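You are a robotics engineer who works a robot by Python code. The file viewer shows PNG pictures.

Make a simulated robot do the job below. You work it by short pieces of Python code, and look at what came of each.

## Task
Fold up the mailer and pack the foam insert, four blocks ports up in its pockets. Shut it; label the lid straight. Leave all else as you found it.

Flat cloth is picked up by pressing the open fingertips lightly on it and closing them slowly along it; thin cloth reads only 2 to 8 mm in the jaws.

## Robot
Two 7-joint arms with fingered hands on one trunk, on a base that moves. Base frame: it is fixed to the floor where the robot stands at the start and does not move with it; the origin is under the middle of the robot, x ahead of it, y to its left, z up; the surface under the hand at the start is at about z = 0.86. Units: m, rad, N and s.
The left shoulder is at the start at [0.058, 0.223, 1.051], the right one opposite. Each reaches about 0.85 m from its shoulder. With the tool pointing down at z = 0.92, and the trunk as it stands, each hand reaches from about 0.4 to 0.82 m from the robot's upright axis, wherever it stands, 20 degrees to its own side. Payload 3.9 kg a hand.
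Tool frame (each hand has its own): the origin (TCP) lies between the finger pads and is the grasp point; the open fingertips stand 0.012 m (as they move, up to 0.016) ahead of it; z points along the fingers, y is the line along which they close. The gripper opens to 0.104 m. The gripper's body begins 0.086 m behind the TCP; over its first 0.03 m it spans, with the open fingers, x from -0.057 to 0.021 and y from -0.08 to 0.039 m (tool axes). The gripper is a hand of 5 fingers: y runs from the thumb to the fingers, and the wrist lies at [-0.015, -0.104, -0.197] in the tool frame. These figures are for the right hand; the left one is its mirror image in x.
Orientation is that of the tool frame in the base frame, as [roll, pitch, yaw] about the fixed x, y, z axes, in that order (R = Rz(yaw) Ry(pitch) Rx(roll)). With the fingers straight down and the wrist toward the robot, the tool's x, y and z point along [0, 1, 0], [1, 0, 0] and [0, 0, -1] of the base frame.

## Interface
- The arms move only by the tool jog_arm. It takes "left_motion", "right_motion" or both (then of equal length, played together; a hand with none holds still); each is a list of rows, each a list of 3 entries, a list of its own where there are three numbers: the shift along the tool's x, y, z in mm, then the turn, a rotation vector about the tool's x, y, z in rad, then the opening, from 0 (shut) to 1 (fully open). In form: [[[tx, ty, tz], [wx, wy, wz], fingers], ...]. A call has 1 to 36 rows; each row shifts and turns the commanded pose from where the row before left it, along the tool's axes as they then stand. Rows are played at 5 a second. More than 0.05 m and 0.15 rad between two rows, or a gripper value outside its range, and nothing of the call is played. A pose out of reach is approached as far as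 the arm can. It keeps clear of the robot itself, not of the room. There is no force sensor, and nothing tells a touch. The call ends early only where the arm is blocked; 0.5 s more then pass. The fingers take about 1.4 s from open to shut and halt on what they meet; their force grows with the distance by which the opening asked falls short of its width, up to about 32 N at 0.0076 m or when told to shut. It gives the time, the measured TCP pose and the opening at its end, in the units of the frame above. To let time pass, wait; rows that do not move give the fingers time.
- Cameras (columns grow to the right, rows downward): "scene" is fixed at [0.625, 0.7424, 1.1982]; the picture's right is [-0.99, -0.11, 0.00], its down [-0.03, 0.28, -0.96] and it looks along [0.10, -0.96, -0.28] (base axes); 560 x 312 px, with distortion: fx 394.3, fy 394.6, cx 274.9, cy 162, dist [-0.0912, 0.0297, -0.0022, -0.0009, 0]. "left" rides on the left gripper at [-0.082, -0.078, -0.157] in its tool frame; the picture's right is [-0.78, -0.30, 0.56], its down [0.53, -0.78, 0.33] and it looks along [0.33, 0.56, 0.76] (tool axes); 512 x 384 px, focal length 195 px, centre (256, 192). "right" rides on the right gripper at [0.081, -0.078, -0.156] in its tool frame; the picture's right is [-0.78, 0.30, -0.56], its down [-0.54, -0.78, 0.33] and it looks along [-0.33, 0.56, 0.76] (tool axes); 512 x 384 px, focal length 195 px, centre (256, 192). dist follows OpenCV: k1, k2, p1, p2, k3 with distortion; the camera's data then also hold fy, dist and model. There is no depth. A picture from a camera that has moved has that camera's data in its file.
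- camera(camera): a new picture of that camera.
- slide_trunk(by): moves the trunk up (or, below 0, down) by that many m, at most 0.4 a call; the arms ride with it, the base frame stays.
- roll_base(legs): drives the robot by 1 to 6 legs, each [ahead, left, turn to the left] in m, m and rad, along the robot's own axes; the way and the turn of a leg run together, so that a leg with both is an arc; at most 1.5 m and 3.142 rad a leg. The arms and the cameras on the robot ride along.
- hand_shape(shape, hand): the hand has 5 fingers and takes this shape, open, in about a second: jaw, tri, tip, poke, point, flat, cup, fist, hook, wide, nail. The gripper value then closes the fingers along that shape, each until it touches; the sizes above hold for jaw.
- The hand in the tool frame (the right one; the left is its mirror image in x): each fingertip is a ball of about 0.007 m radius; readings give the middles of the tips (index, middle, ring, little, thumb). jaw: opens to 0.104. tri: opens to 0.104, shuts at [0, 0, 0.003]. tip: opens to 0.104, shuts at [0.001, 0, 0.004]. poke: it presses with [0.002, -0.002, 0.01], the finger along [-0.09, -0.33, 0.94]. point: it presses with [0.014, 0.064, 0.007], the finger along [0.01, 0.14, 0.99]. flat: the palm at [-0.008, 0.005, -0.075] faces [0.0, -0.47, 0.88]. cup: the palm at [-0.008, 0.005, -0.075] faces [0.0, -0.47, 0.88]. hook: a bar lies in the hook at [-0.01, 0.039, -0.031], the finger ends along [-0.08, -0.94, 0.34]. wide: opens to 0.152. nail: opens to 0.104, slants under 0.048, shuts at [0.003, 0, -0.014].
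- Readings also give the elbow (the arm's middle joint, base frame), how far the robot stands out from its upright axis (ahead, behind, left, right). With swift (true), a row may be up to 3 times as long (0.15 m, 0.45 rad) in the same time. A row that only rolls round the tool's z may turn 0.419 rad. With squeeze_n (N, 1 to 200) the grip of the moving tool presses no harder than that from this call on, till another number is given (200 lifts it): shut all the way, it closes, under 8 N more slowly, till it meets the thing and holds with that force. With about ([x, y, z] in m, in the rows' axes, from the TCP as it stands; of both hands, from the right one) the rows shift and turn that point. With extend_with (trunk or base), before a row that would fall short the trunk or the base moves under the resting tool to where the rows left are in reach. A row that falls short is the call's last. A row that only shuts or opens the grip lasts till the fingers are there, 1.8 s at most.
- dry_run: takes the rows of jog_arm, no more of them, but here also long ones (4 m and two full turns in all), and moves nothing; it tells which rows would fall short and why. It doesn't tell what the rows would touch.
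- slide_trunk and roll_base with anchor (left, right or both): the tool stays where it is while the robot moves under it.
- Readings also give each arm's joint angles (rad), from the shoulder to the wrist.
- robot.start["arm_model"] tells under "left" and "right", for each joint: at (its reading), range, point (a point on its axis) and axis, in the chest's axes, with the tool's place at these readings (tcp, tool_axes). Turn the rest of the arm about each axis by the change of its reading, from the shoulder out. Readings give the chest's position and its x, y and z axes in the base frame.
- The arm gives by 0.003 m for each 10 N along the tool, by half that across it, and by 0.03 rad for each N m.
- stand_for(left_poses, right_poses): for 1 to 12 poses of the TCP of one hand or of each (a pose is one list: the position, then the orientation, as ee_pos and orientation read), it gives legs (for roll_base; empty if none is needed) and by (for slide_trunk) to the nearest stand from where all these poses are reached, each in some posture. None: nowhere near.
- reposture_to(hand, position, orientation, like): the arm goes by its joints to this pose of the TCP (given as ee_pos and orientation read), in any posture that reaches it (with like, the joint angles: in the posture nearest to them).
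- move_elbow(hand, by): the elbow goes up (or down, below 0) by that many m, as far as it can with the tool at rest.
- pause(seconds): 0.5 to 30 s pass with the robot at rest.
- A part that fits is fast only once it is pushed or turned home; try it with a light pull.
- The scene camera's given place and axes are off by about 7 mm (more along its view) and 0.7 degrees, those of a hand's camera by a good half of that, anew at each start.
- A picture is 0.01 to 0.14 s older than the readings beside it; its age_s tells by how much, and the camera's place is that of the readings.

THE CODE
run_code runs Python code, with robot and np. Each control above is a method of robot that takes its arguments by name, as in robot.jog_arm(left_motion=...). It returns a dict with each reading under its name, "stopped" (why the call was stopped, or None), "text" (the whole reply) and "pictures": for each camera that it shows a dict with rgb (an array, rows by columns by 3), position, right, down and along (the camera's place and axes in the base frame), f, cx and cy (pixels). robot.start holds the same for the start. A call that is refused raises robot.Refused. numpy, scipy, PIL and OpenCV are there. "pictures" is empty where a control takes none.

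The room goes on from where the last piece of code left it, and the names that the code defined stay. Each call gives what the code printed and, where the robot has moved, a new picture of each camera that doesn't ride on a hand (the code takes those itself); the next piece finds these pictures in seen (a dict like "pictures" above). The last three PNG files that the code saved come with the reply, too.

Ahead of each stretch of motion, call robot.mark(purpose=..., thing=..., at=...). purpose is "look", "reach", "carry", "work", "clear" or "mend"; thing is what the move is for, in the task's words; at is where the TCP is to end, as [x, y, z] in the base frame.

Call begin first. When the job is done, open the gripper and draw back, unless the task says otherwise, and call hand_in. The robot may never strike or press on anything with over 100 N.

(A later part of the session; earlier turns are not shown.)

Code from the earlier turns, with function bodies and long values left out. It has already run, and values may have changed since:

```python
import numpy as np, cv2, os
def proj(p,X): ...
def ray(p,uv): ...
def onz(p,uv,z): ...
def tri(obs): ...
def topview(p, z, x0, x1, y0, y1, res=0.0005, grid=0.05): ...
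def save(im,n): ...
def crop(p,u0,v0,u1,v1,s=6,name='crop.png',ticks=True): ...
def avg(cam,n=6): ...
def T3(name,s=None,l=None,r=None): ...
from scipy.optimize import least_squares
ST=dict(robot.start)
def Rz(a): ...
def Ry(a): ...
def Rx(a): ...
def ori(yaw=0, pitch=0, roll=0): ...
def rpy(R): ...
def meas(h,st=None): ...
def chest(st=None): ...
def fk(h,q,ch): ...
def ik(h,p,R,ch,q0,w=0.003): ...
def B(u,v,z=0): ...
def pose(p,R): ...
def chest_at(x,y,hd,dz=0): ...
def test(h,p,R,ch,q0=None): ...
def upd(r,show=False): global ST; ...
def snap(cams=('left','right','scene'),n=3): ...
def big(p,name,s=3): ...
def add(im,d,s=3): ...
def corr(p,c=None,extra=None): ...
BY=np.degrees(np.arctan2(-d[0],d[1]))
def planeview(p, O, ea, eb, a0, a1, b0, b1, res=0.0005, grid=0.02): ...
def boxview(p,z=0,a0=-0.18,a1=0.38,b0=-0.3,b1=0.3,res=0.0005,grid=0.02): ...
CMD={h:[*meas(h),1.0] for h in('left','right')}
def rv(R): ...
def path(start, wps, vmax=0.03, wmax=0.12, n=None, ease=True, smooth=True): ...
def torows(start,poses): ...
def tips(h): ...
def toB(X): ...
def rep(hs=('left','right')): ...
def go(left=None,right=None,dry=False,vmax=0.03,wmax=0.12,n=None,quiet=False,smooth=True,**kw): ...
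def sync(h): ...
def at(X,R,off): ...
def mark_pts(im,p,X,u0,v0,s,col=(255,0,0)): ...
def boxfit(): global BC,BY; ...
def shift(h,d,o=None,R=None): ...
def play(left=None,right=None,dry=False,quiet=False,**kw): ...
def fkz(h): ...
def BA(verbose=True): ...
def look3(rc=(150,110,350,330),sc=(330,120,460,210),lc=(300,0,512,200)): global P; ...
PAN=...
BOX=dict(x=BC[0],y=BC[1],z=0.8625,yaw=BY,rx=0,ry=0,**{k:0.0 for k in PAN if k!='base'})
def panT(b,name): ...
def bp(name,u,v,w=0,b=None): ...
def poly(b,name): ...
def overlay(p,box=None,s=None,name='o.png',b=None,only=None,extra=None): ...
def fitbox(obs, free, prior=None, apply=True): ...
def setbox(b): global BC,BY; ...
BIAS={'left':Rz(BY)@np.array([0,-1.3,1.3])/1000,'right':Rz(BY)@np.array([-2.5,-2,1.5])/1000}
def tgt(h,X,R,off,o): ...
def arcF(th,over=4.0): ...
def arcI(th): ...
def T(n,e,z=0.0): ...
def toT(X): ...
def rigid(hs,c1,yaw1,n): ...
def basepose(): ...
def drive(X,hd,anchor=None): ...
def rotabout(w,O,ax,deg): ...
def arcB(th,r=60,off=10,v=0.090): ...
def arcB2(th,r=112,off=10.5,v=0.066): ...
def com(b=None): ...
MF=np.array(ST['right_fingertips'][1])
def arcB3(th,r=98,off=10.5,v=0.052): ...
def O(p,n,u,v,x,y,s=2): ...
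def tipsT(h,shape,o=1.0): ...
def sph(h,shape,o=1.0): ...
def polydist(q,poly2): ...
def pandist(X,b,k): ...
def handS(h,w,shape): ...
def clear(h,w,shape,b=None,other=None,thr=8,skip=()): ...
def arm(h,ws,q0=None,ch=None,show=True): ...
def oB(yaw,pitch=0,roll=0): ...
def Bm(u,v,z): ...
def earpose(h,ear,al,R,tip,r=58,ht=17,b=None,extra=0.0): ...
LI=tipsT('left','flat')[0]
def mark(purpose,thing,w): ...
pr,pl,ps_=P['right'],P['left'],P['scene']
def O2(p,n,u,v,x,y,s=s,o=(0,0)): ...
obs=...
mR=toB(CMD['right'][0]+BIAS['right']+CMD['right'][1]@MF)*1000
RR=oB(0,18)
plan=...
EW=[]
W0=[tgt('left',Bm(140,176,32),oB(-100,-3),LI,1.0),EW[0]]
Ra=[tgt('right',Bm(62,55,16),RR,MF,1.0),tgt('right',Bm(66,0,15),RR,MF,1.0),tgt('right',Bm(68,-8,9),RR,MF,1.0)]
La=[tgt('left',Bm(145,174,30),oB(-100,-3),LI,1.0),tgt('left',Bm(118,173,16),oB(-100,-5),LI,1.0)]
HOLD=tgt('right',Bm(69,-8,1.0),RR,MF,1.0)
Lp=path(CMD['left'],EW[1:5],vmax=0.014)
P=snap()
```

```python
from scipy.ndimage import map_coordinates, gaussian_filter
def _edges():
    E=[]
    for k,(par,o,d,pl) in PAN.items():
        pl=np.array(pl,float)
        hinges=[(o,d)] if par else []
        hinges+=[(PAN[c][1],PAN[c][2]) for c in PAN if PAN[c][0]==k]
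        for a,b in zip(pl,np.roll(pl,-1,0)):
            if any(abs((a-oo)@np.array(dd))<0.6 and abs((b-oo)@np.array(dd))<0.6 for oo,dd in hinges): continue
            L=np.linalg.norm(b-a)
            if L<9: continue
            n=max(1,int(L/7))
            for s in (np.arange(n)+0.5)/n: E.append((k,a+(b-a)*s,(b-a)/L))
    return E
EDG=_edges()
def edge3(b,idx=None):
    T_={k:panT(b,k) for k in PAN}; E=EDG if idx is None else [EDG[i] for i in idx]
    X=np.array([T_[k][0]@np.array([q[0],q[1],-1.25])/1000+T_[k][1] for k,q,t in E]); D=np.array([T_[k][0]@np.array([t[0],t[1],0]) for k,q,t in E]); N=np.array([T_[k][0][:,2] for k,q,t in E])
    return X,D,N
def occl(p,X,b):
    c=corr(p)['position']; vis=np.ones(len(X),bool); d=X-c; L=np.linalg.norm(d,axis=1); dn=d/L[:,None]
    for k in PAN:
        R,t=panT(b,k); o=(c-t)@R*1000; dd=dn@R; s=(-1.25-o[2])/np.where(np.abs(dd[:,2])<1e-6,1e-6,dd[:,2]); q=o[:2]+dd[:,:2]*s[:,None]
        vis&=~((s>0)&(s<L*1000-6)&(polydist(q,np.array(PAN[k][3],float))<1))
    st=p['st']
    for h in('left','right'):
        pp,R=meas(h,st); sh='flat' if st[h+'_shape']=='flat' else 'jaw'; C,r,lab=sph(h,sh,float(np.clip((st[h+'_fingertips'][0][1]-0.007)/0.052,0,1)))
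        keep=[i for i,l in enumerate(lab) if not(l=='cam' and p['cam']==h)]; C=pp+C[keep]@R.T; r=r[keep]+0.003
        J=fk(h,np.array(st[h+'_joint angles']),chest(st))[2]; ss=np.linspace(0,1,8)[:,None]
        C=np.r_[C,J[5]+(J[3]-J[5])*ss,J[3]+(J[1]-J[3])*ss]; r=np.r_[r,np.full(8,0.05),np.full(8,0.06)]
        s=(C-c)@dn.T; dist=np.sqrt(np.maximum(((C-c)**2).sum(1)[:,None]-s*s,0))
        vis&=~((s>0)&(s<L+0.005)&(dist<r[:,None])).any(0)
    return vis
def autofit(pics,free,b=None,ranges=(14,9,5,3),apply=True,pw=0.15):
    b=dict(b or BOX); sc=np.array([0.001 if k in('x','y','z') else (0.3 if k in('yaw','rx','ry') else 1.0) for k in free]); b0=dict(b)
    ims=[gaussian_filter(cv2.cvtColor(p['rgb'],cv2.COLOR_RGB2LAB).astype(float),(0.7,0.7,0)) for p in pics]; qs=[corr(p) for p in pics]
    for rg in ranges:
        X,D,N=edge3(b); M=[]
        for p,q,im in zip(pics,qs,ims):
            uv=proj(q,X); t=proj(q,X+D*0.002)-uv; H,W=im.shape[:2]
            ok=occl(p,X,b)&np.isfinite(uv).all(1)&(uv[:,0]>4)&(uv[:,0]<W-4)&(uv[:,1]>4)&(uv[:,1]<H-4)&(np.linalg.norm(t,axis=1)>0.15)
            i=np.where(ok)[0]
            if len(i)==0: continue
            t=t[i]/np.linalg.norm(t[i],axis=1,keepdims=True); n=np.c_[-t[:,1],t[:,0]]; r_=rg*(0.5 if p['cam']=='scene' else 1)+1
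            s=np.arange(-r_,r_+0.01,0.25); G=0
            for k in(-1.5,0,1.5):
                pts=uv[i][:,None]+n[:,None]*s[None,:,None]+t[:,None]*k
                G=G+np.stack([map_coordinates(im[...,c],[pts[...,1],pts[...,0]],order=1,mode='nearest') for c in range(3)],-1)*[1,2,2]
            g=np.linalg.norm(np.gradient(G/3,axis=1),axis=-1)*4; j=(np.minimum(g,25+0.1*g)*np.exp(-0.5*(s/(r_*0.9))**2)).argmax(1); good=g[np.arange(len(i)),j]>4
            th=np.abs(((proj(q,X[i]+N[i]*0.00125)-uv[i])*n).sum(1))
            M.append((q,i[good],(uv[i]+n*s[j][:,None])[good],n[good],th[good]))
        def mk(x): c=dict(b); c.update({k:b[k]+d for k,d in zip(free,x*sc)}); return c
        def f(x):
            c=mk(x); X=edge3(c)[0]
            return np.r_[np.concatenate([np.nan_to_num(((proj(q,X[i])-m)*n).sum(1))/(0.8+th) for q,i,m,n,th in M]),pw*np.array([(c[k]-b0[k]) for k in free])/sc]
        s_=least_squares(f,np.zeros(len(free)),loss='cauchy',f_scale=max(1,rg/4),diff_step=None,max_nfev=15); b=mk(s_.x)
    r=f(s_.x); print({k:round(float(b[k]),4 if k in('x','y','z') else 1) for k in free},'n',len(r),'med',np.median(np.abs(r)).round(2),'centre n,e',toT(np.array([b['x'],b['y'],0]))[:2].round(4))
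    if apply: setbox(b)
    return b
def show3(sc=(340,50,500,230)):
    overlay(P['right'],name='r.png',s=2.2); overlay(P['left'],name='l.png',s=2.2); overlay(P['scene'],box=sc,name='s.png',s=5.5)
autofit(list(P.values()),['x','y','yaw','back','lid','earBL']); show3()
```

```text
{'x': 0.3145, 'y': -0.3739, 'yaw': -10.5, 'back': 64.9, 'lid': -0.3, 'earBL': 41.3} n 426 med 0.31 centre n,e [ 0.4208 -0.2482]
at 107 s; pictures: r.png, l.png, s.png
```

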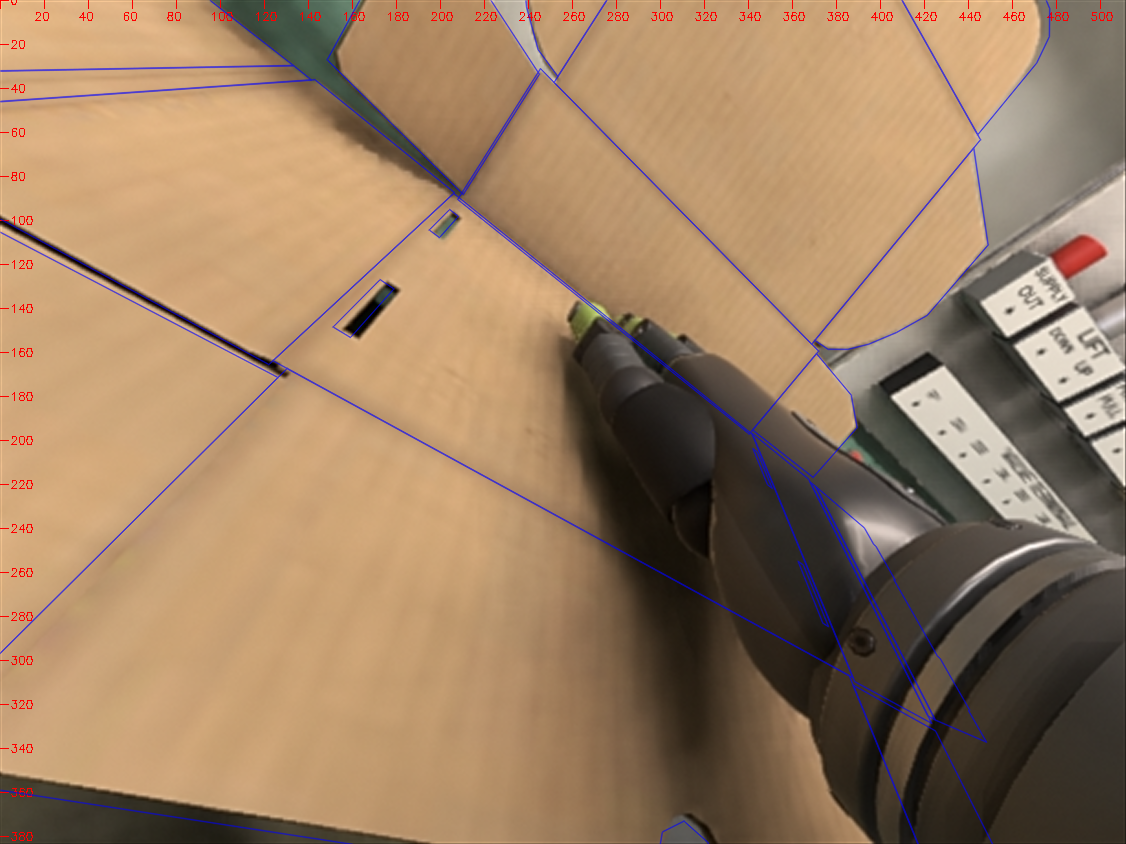

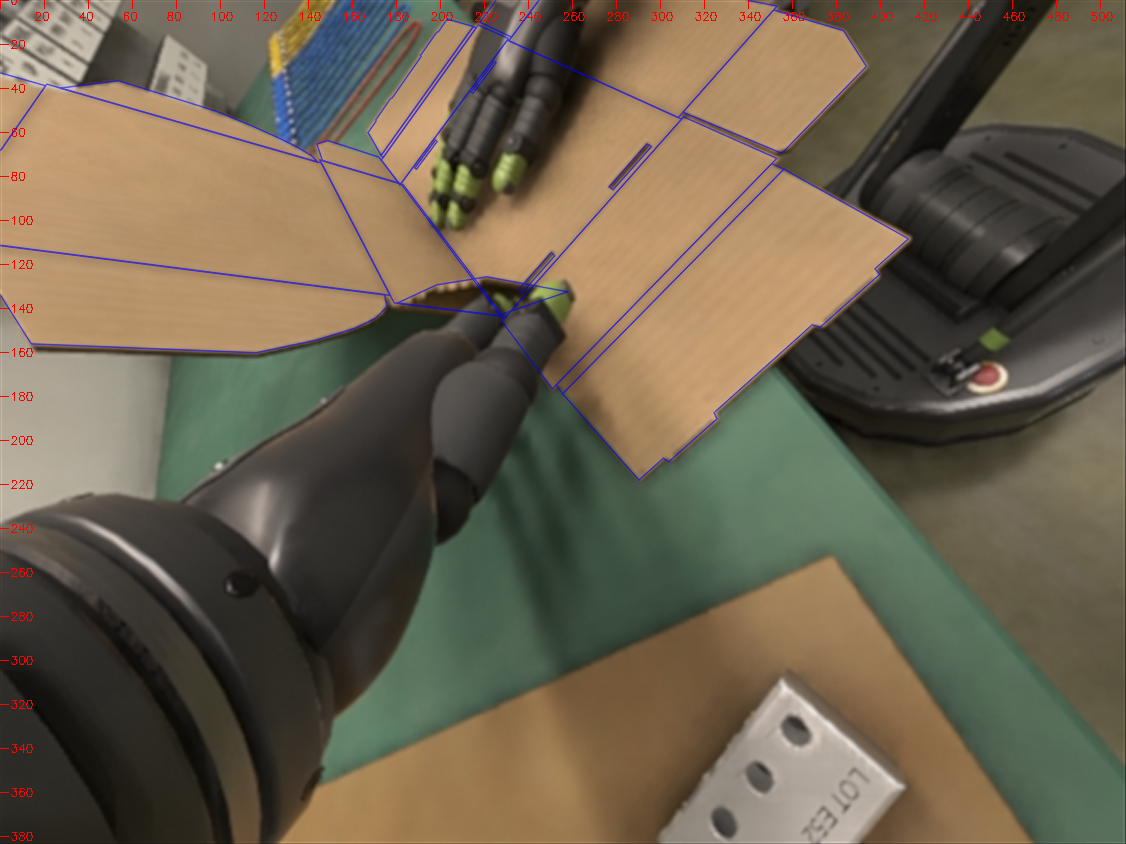

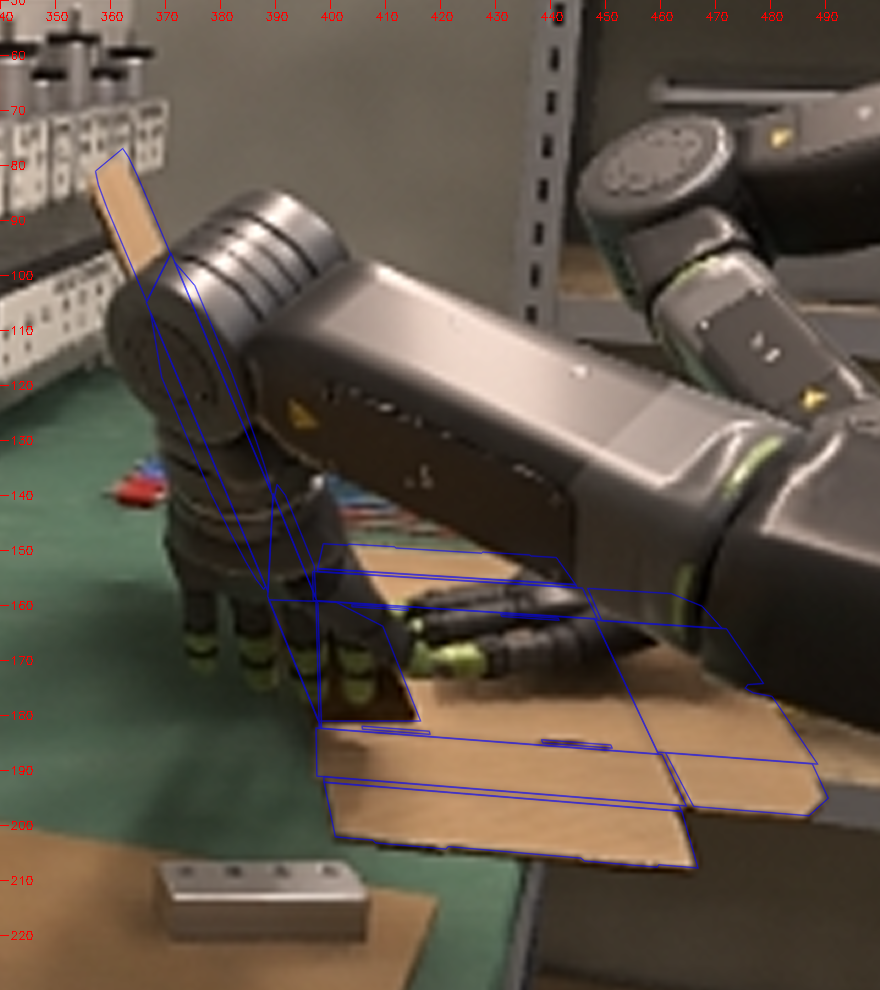

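```python
plan=[(55,-98,0,-5,65),(72,-93,1,-5,63),(90,-82,1,-5,62),(110,-68,1,-5,62),(135,-50,1,-5,60)]
EW=[earpose('left','earBL',al,oB(yaw,pit),tip,r=56,ht=24,b=dict(BOX,back=bk))[0] for al,yaw,tip,pit,bk in plan]
# keep the first point between its neighbours so that the path is smooth
mark('work','mailer back-left ear',EW[-1])
go(left=EW[1:],vmax=0.018)
P=snap(); BOX.update(earBL=135,back=60)
autofit(list(P.values()),['x','y','yaw','back','lid','earBL']); show3()
```

```text
left tcpB [-26.8 157.8  31.1] err [ 2.2  0.2 -0.1] rot [-0.3  0.1 -0.1] open 0.0002 | idx [29.1 73.4 49.4] thumb [-19.4  84.6  73.3] | tool [-0.0113, 0.0987, -0.0265] [-0.0414, 0.0572, -0.0469] elb [0.2385, 0.1487, 0.9917]
{'x': 0.3155, 'y': -0.3741, 'yaw': -10.7, 'back': 58.6, 'lid': -2.9, 'earBL': 133.4} n 452 med 0.25 centre n,e [ 0.4218 -0.248 ]
at 111 s; pictures: scene, r.png, l.png, s.png
```

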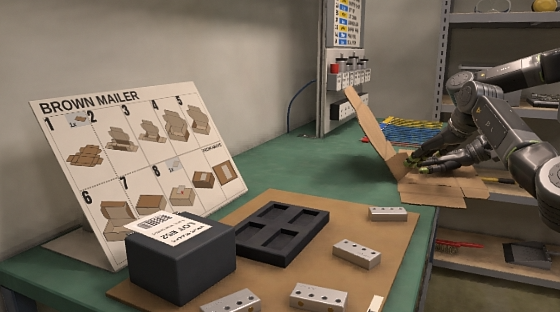

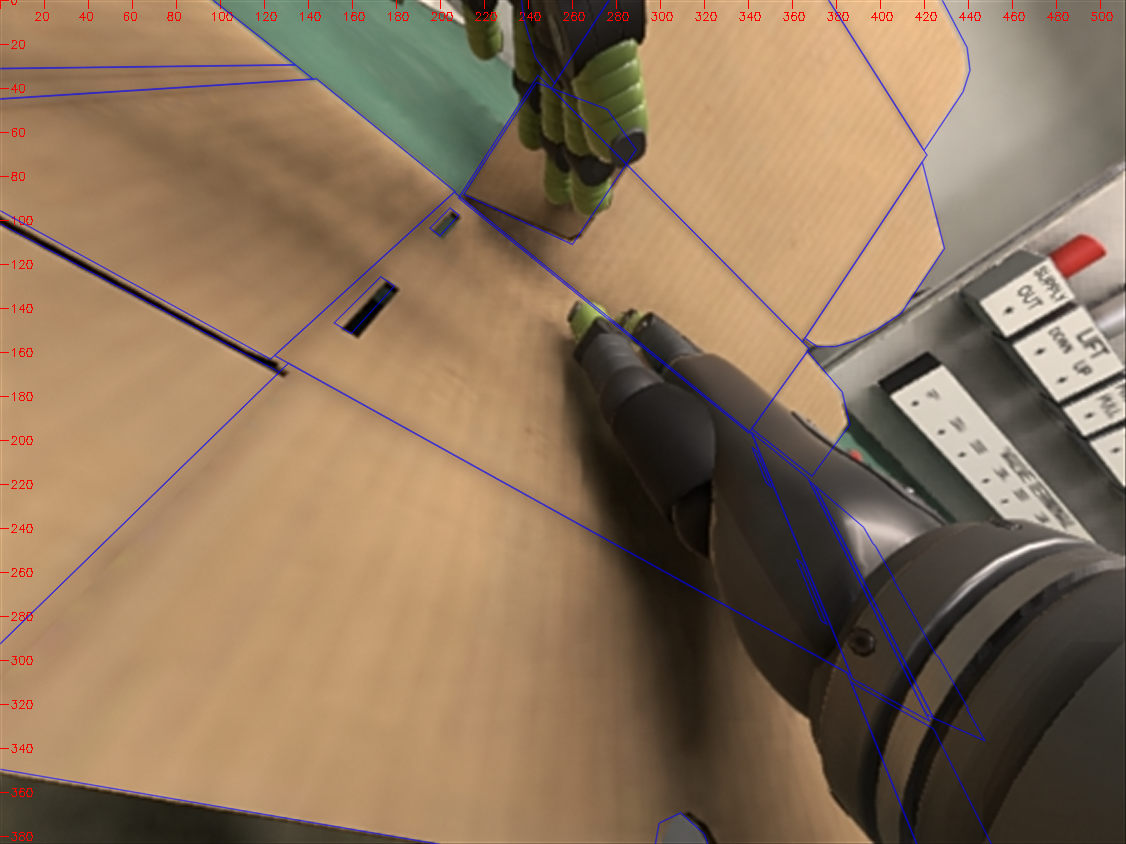

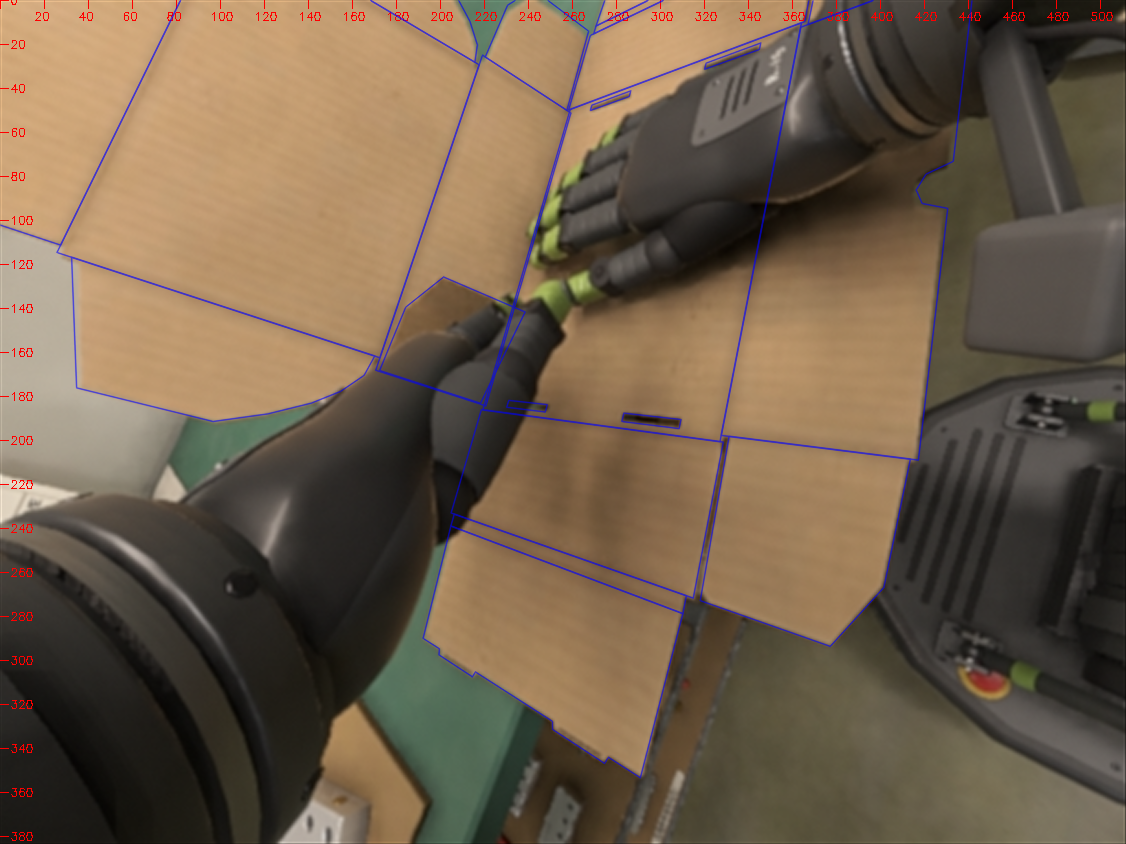

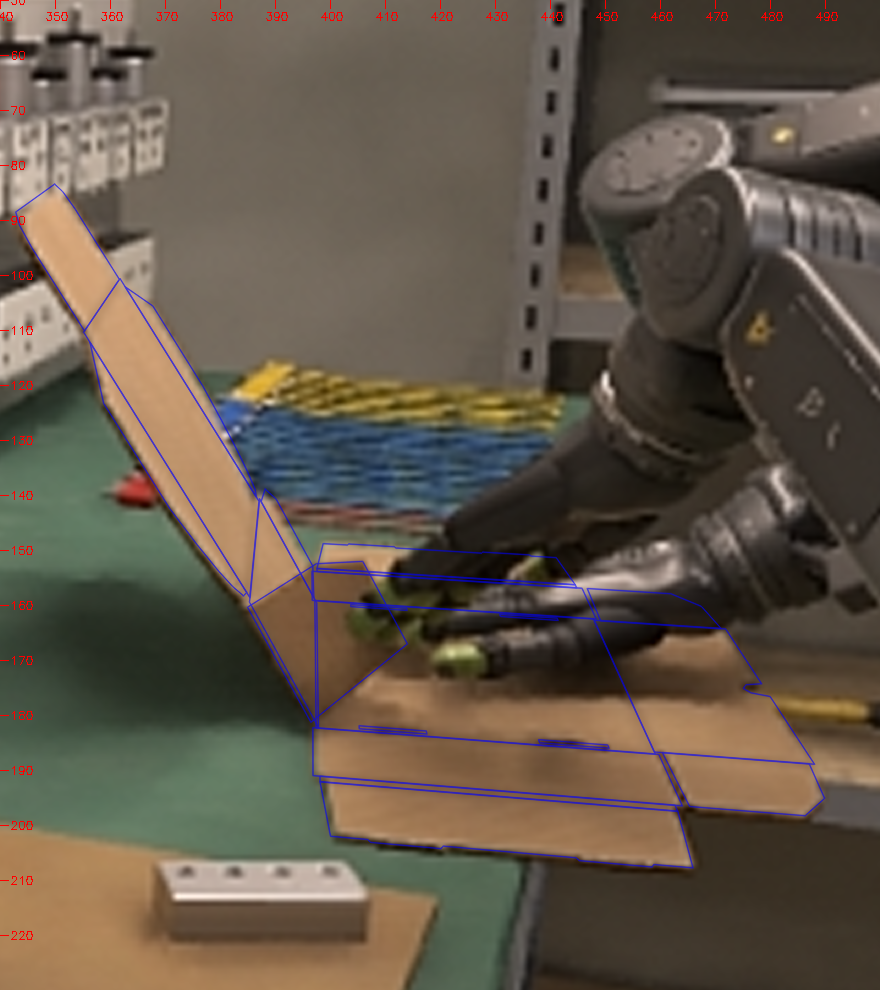

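```python
plan=[(150,-42,1,-5,56),(166,-35,1,-5,54)]
EW=[earpose('left','earBL',al,oB(yaw,pit),tip,r=54,ht=20,b=dict(BOX,back=bk))[0] for al,yaw,tip,pit,bk in plan]
for w in EW: print(clear('left',w,'flat',dict(BOX,earBL=166,back=54),('right',CMD['right'],'flat')))
mark('work','mailer back-left ear',EW[-1])
go(left=EW,vmax=0.012)
P=snap(); BOX.update(earBL=160,back=54)
autofit(list(P.values()),['x','y','yaw','back','lid','earBL']); show3()
```

```text
['HAND:idxT-thT 23']
['earBL:midT -0', 'HAND:idx-thT 25']
left tcpB [-21.7 117.3  15.1] err [ 1.9 -1.1 -1.2] rot [-0.2 -0.2 -0.2] open 0.0002 | idx [54.  50.1 33.4] thumb [ 4.2 48.3 57.1] | tool [-0.0113, 0.0987, -0.0265] [-0.0414, 0.0572, -0.0469] elb [0.2447, 0.096, 0.9564]
{'x': 0.3148, 'y': -0.3748, 'yaw': -10.6, 'back': 52.1, 'lid': -1.9, 'earBL': 166.1} n 437 med 0.25 centre n,e [ 0.4215 -0.2489]
at 113 s; pictures: scene, r.png, l.png, s.png
```

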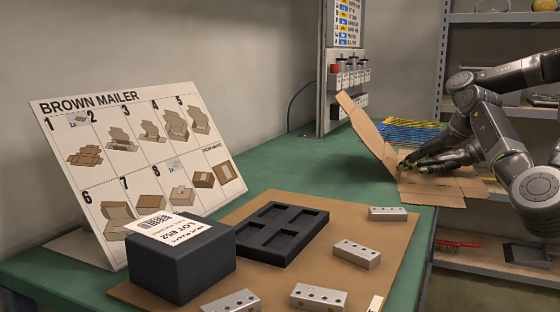

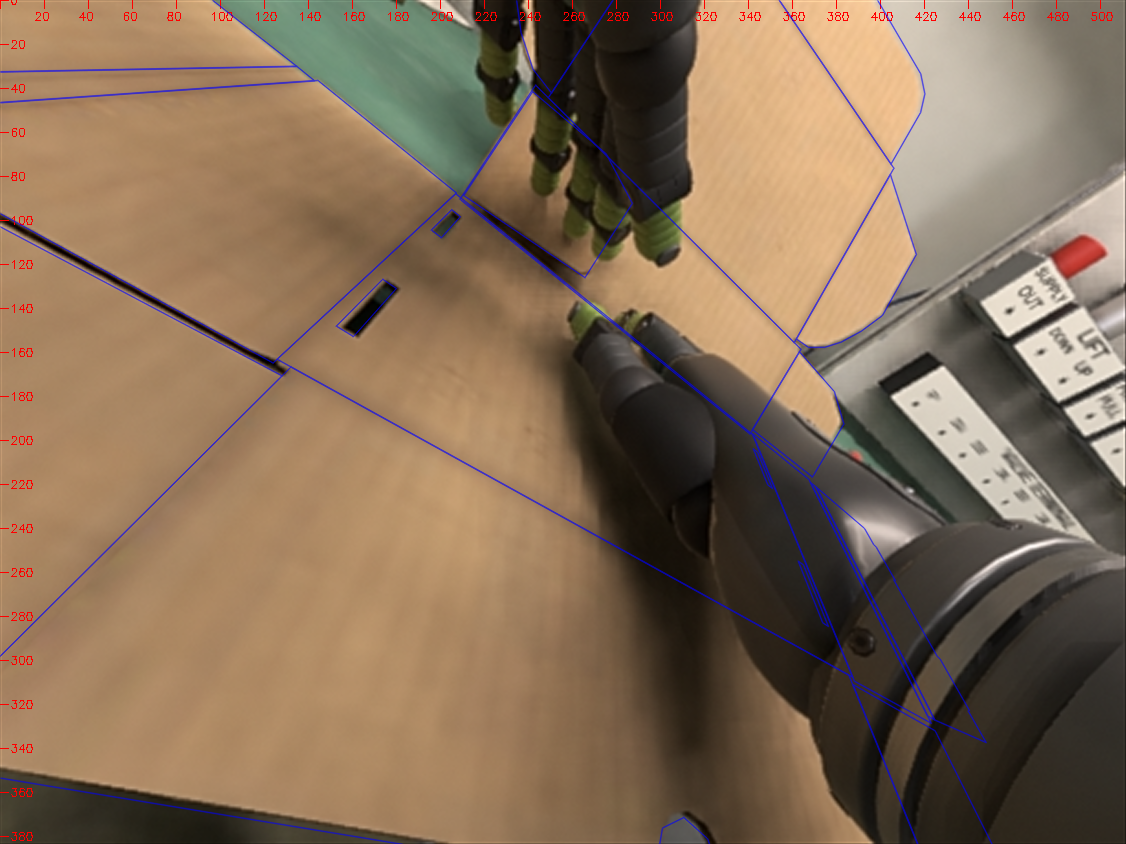

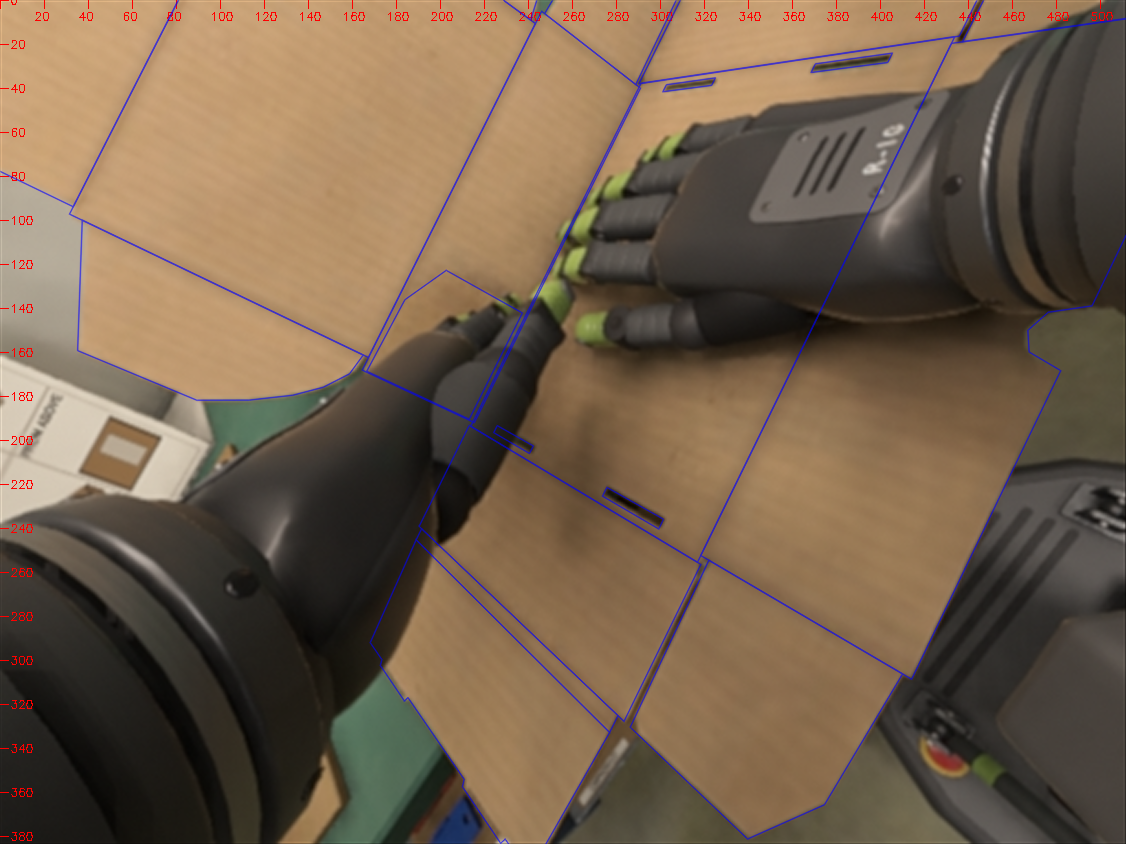

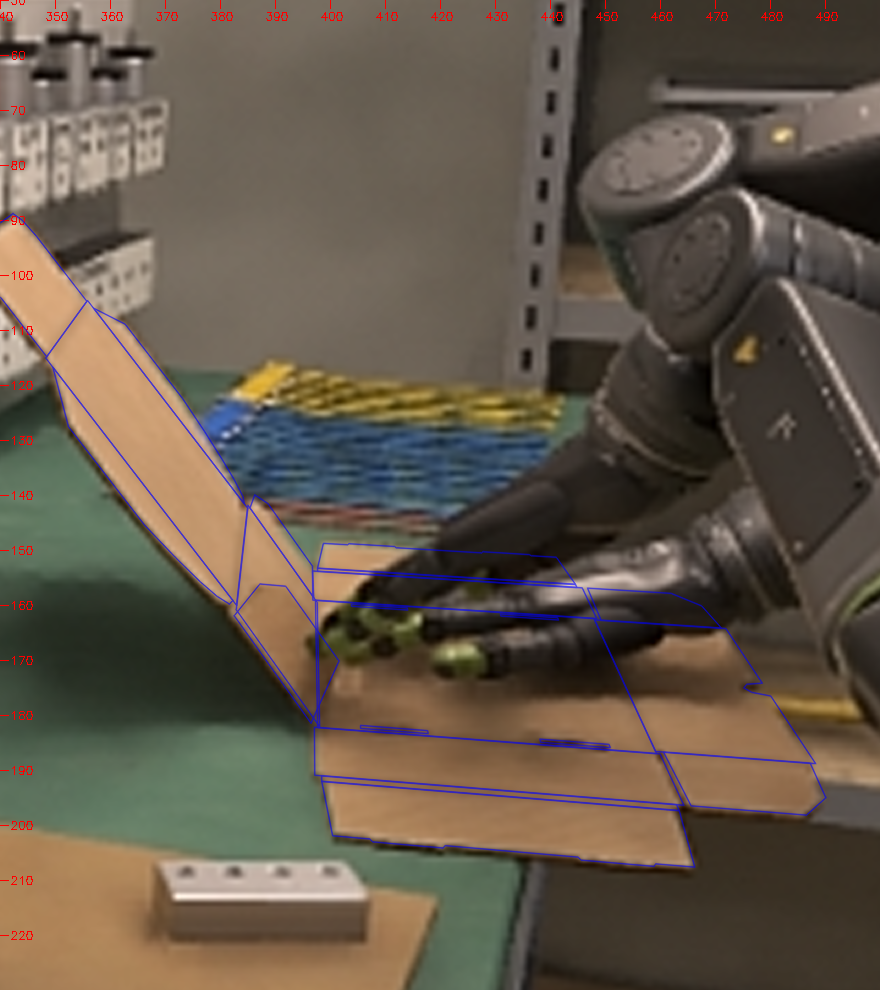

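```python
LM=tipsT('left','flat')[1]
rel=[earpose('left','earBL',al,oB(yaw,pit),tip,r=56,ht=24,b=dict(BOX,back=bk))[0] for al,yaw,tip,pit,bk in [(135,-48,1,-3,58),(105,-58,1,0,61),(80,-65,1,4,62)]]
rel+=[tgt('left',Bm(-20,215,50),oB(-70,15),LM,1.0),tgt('left',Bm(-55,285,20),oB(-72,28),LM,1.0),tgt('left',Bm(-58,282,-16),oB(-72,36),LM,1.0)]
b=dict(BOX,back=62,earBL=83)
ps=path(CMD['left'],rel)
for w in ps: print((toB(w[0]+w[1]@LM)*1000).round(),clear('left',w,'flat',b,('right',CMD['right'],'flat')))
_=arm('left',ps)
RA=oB(70,12)
ANV=tgt('right',Bm(-18,166,1.5),RA,MF,1.0)
Ra=[tgt('right',Bm(40,5,25),oB(10,16),MF,1.0),tgt('right',Bm(-25,90,30),oB(50,13),MF,1.0),tgt('right',Bm(-20,160,20),RA,MF,1.0),tgt('right',Bm(-18,166,10),RA,MF,1.0)]
pr_=path(CMD['right'],Ra)
for w in pr_+[ANV]: print((toB(w[0]+w[1]@MF)*1000).round(),clear('right',w,'flat',b))
_=arm('right',pr_)
go(left=rel,right=Ra,dry=True)
```

```text
[69. 68. 29.] ['earBL:litT -7']
[64. 71. 35.] ['earBL:ringP -8']
[55. 78. 41.] ['earBL:ring -10']
[45. 91. 44.] ['earBL:ring -8']
[ 39. 109.  46.] ['earBL:mid -8']
[ 41. 127.  45.] ['earBL:midT -4']
[ 33. 149.  45.] []
[ 15. 173.  48.] []
[ -6. 197.  49.] []
[-23. 220.  49.] []
[-37. 249.  44.] []
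[-49. 275.  32.] []
[-56. 287.  17.] []
[-59. 289.   0.] []
[-59. 286. -12.] []
[-59. 284. -16.] []
left [ 0.6   0.65 -0.82  2.31  0.61 -1.6   0.64] err 0.0 0.0 elbB [-157.  452.   97.] wrB [-85. 186. 223.]
left [ 0.58  0.78 -0.75  2.35  0.77 -1.47  0.48] err 0.0 0.0 elbB [-170.  489.  118.] wrB [-83. 223. 231.]
left [ 0.47  1.03 -0.64  2.34  1.03 -1.18  0.15] err 0.0 0.0 elbB [-209.  549.  161.] wrB [-71. 287. 224.]
left [ 0.29  1.26 -0.54  2.23  1.36 -0.82 -0.29] err 0.0 0.0 elbB [-250.  591.  216.] wrB [-57. 358. 200.]
left [ 0.16  1.63 -0.71  2.23  2.03 -0.36 -0.98] err 0.1 0.1 elbB [-276.  614.  325.] wrB [-90. 425. 178.]
left [ 0.88  1.72 -1.6   2.1   2.84 -0.48 -1.96] err 0.1 0.1 elbB [-312.  619.  336.] wrB [-118.  493.  140.]
left [ 1.8   1.8  -2.55  1.92  2.84 -0.71 -2.13] err 7.4 2.4 elbB [-350.  619.  289.] wrB [-137.  541.   87.]
left [ 1.75  1.77 -2.55  1.94  2.84 -0.65 -2.16] err 35.3 11.4 elbB [-342.  619.  293.] wrB [-142.  532.   82.]
left [ 1.74  1.76 -2.55  1.95  2.84 -0.64 -2.16] err 39.2 12.7 elbB [-339.  619.  294.] wrB [-142.  529.   82.]
[64. -6.  4.] ['base:midT -2', 'back:midT 4', 'table:midT 0']
[53. -2. 15.] []
[39.  5. 25.] []
[30. 16. 27.] []
[19. 28. 29.] []
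[ 8. 41. 30.] []
[-3. 56. 31.] []
[-14.  71.  31.] []
[-24.  87.  30.] []
[-29. 105.  29.] []
[-25. 129.  27.] []
[-21. 152.  23.] []
[-20. 164.  16.] ['earBL:litT 6']
[-19. 167.  10.] ['sideL:midT 3', 'table:midT 6']
[-19. 167.   1.] ['base:litT 3', 'sideL:midT -5', 'table:midT -3']
right [ 1.31  0.33 -2.1   2.16  0.06 -1.62  2.  ] err 0.0 0.0 elbB [-126. -283.  216.] wrB [-190.   -7.  110.]
right [ 1.4   0.43 -2.15  2.31  0.04 -1.5   1.93] err 0.0 0.0 elbB [-132. -313.  245.] wrB [-207.  -39.  137.]
right [ 1.49  0.51 -2.23  2.38 -0.02 -1.27  1.83] err 0.0 0.0 elbB [-143. -337.  272.] wrB [-210.  -70.  146.]
right [ 1.58  0.55 -2.3   2.39 -0.06 -1.03  1.75] err 0.0 0.0 elbB [-149. -350.  296.] wrB [-203.  -89.  152.]
right [ 1.66  0.55 -2.34  2.35 -0.07 -0.77  1.67] err 0.0 0.0 elbB [-148. -350.  320.] wrB [-184.  -98.  156.]
right [ 1.73  0.46 -2.35  2.21 -0.05 -0.48  1.63] err 0.0 0.0 elbB [-131. -325.  341.] wrB [-139.  -86.  155.]
right [ 1.73  0.35 -2.34  2.05 -0.06 -0.28  1.61] err 0.0 0.0 elbB [-114. -294.  343.] wrB [-99. -64. 146.]
right [ 1.71  0.34 -2.33  2.03 -0.06 -0.28  1.61] err 0.0 0.0 elbB [-113. -292.  337.] wrB [-99. -61. 140.]
16 rows: ['every row is in reach']
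at 113 s; pictures: scene
```

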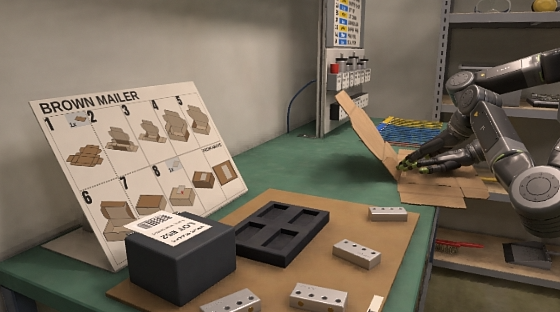

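```python
Lp=path(CMD['left'],rel,n=20)
Rp=[tuple(CMD['right'])]*7+path(CMD['right'],Ra[:3],n=14)
for a,c in zip(Lp,Rp): 
    x=[s for s in clear('left',a,'flat',b,('right',c,'flat')) if 'HAND' in s]
    if x: print(x)
mark('reach','mailer left side flap',Lp[-1])
play(left=Lp,right=Rp)
print(ST['left_joint angles'],ST['right_joint angles'])
P=snap(); BOX.update(earBL=83,back=61,lid=0)
autofit(list(P.values()),['x','y','yaw','back','lid','earBL']); show3()
```

```text
left tcpB [-92.5 350.1 -96.1] err [-0.2 -0.3 -1.5] rot [ 0.1 -0.2  0.1] open 0.0002 | idx [-83.4 285.3 -16.7] thumb [-126.2  319.3  -24.7] | tool [-0.0113, 0.0987, -0.0265] [-0.0414, 0.0572, -0.0469] elb [-0.0147, 0.198, 0.9492]
right tcpB [-64.2  70.3 -21.3] err [ 1.5 -1.9 -0.3] rot [-0.2 -0.1  0.1] open 0.0959 | idx [-45.4 157.8  22.4] thumb [-86.3 126.8  36.2] | tool [0.012, 0.0957, -0.0246] [0.0399, 0.0564, -0.0471] elb [0.1405, -0.6579, 1.1962]
[-0.52, 0.621, 0.384, 1.689, 2.056, -1.295, -1.726] [1.705, 0.408, -2.286, 2.068, 0.141, -0.283, 1.368]
{'x': 0.3168, 'y': -0.373, 'yaw': -10.4, 'back': 51.0, 'lid': 11.7, 'earBL': 89.0} n 553 med 0.41 centre n,e [ 0.4227 -0.2466]
at 118 s; pictures: scene, r.png, l.png, s.png
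```

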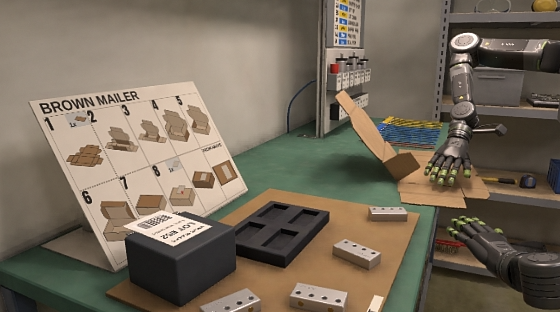

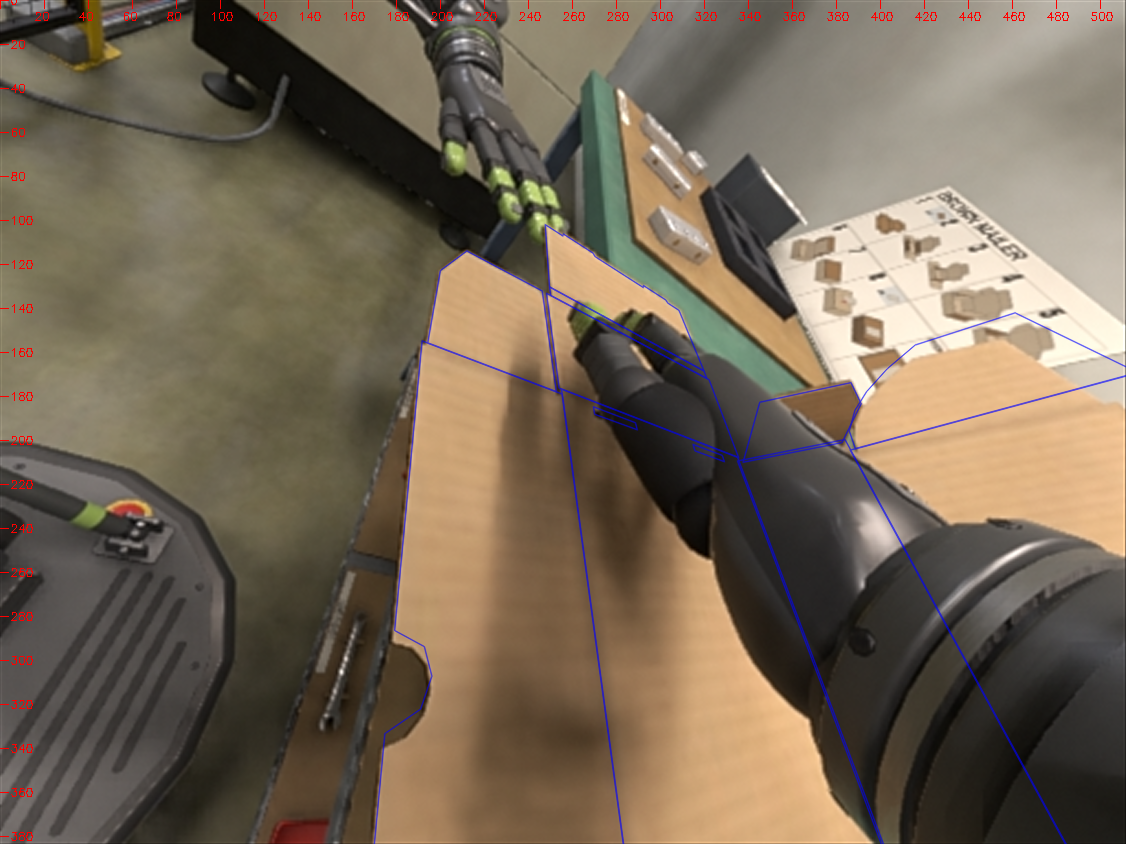

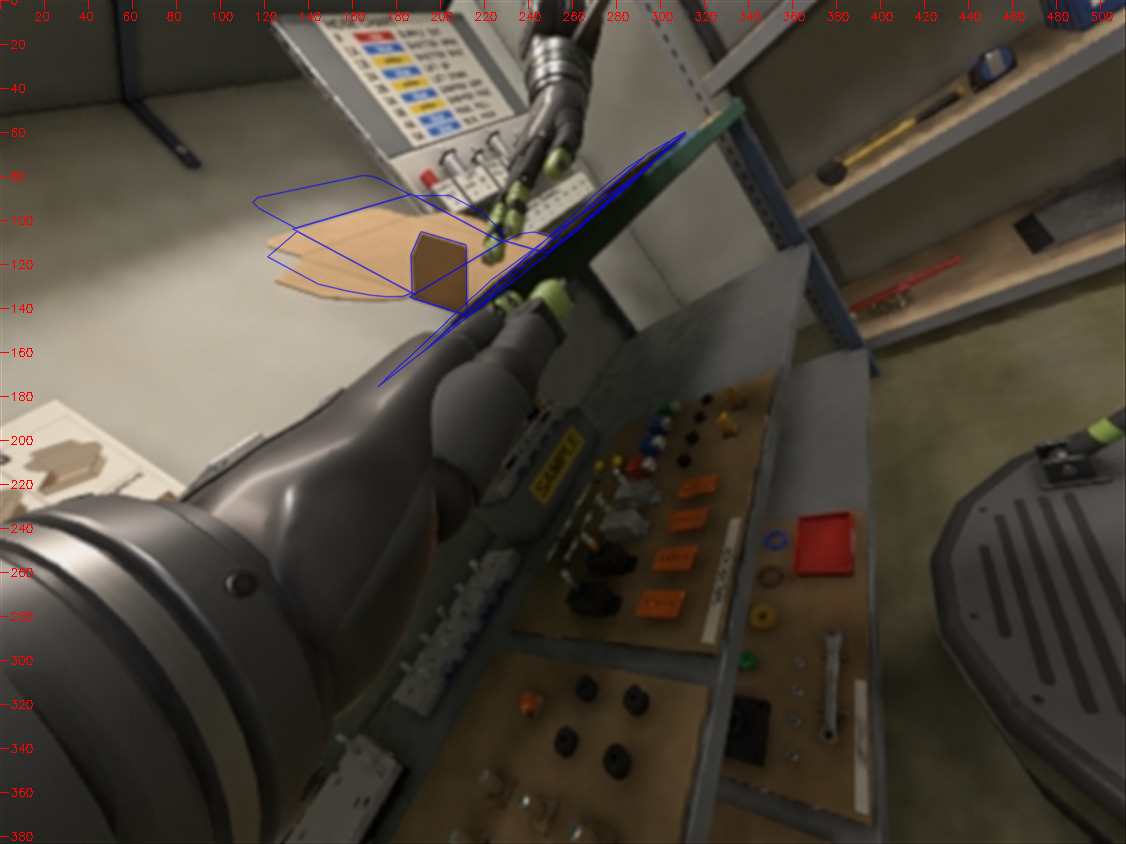

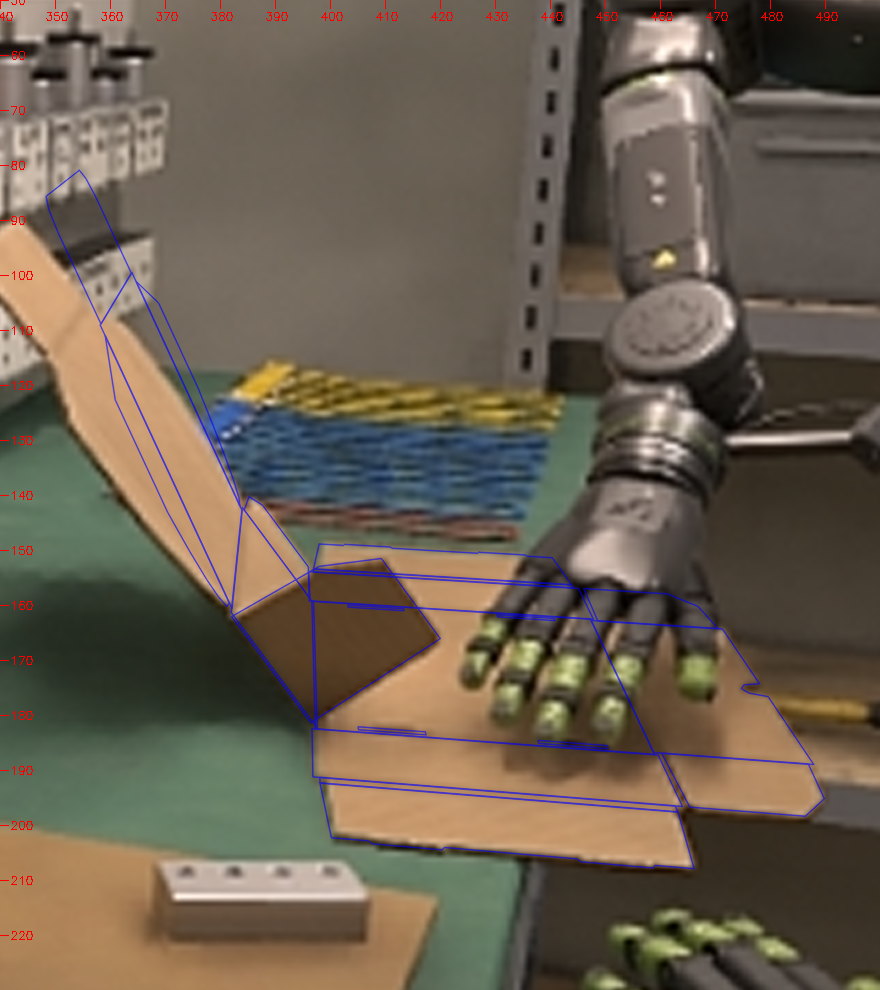

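```python
BOX.update(back=51,lid=-1); autofit(list(P.values()),['x','y','yaw','back','lid','earBL'])
for h in CMD: BIAS[h]=meas(h)[0]-CMD[h][0]
BIAS['right'][2]=0
def flappt(phi,r,u,hv=187,sv=1,off=8.3):
    t=np.radians(phi); return Bm(u,sv*(hv+r*np.cos(t)+off*np.sin(t)),-1.25+r*np.sin(t)-off*np.cos(t))
ANV=tgt('right',Bm(-16,166,1.0),RA,MF,1.0)
Lw=[tgt('left',Bm(-52,249,-15),oB(-72,36),LM,1.0)]
mark('reach','mailer left inner wall',Lw[0])
go(left=Lw,right=[tgt('right',Bm(-16,166,10),RA,MF,1.0),ANV],n=4)
Lp=[tgt('left',flappt(f,60,-50),oB(-72,36-f*0.12),LM,1.0) for f in (0,4,9,15,22,30,38,45)]
mark('work','mailer left inner wall',Lp[-1])
play(left=Lp); rep(['right'])
P=snap(); BOX.update(stripL=45)
autofit(list(P.values()),['x','y','yaw','sideL','stripL','inL']); show3(sc=(380,110,520,250))
```

```text
{'x': 0.3164, 'y': -0.3742, 'yaw': -10.5, 'back': 52.8, 'lid': -2.5, 'earBL': 87.8} n 614 med 0.29 centre n,e [ 0.4227 -0.2478]
left tcpB [-85.3 315.8 -91.3] err [ 0.1 -0.2  0.3] rot [-0.  -0.1 -0.2] open 0.0002 | idx [-76.5 251.2 -11.9] thumb [-119.1  285.3  -19.8] | tool [-0.0113, 0.0987, -0.0265] [-0.0414, 0.0572, -0.0469] elb [-0.0119, 0.1947, 0.9422]
right tcpB [-61.   78.4 -37.5] err [ 1.  -0.7  2.5] rot [ 0.1 -0.3  0. ] open 0.0959 | idx [-41.4 166.5   8. ] thumb [-83.1 134.6  20.4] | tool [0.0118, 0.0971, -0.0255] [0.0399, 0.0564, -0.0471] elb [0.1402, -0.6538, 1.1762]
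left tcpB [-86.1 308.  -34.9] err [-0.5 -1.  -0.9] rot [ 0.1 -0.3 -0.2] open 0.0002 | idx [-76.  236.4  37.3] thumb [-118.   271.    34.4] | tool [-0.012, 0.098, -0.026] [-0.0414, 0.0572, -0.0469] elb [-0.0103, 0.2231, 0.9704]
right tcpB [-60.8  77.  -36.4] err [ 1.3 -2.1  3.6] rot [ 0.6 -0.8  0. ] open 0.0 | idx [-41.2 164.9  12.3] thumb [-83.3 132.6  21.9] | tool [0.0115, 0.0979, -0.0275] [0.0399, 0.0564, -0.0471] elb [0.1405, -0.6559, 1.1723]
{'x': 0.3159, 'y': -0.3759, 'yaw': -10.6, 'sideL': 4.0, 'stripL': 40.7, 'inL': -1.0} n 538 med 0.26 centre n,e [ 0.4228 -0.2496]
at 122 s; pictures: scene, r.png, l.png, s.png
```

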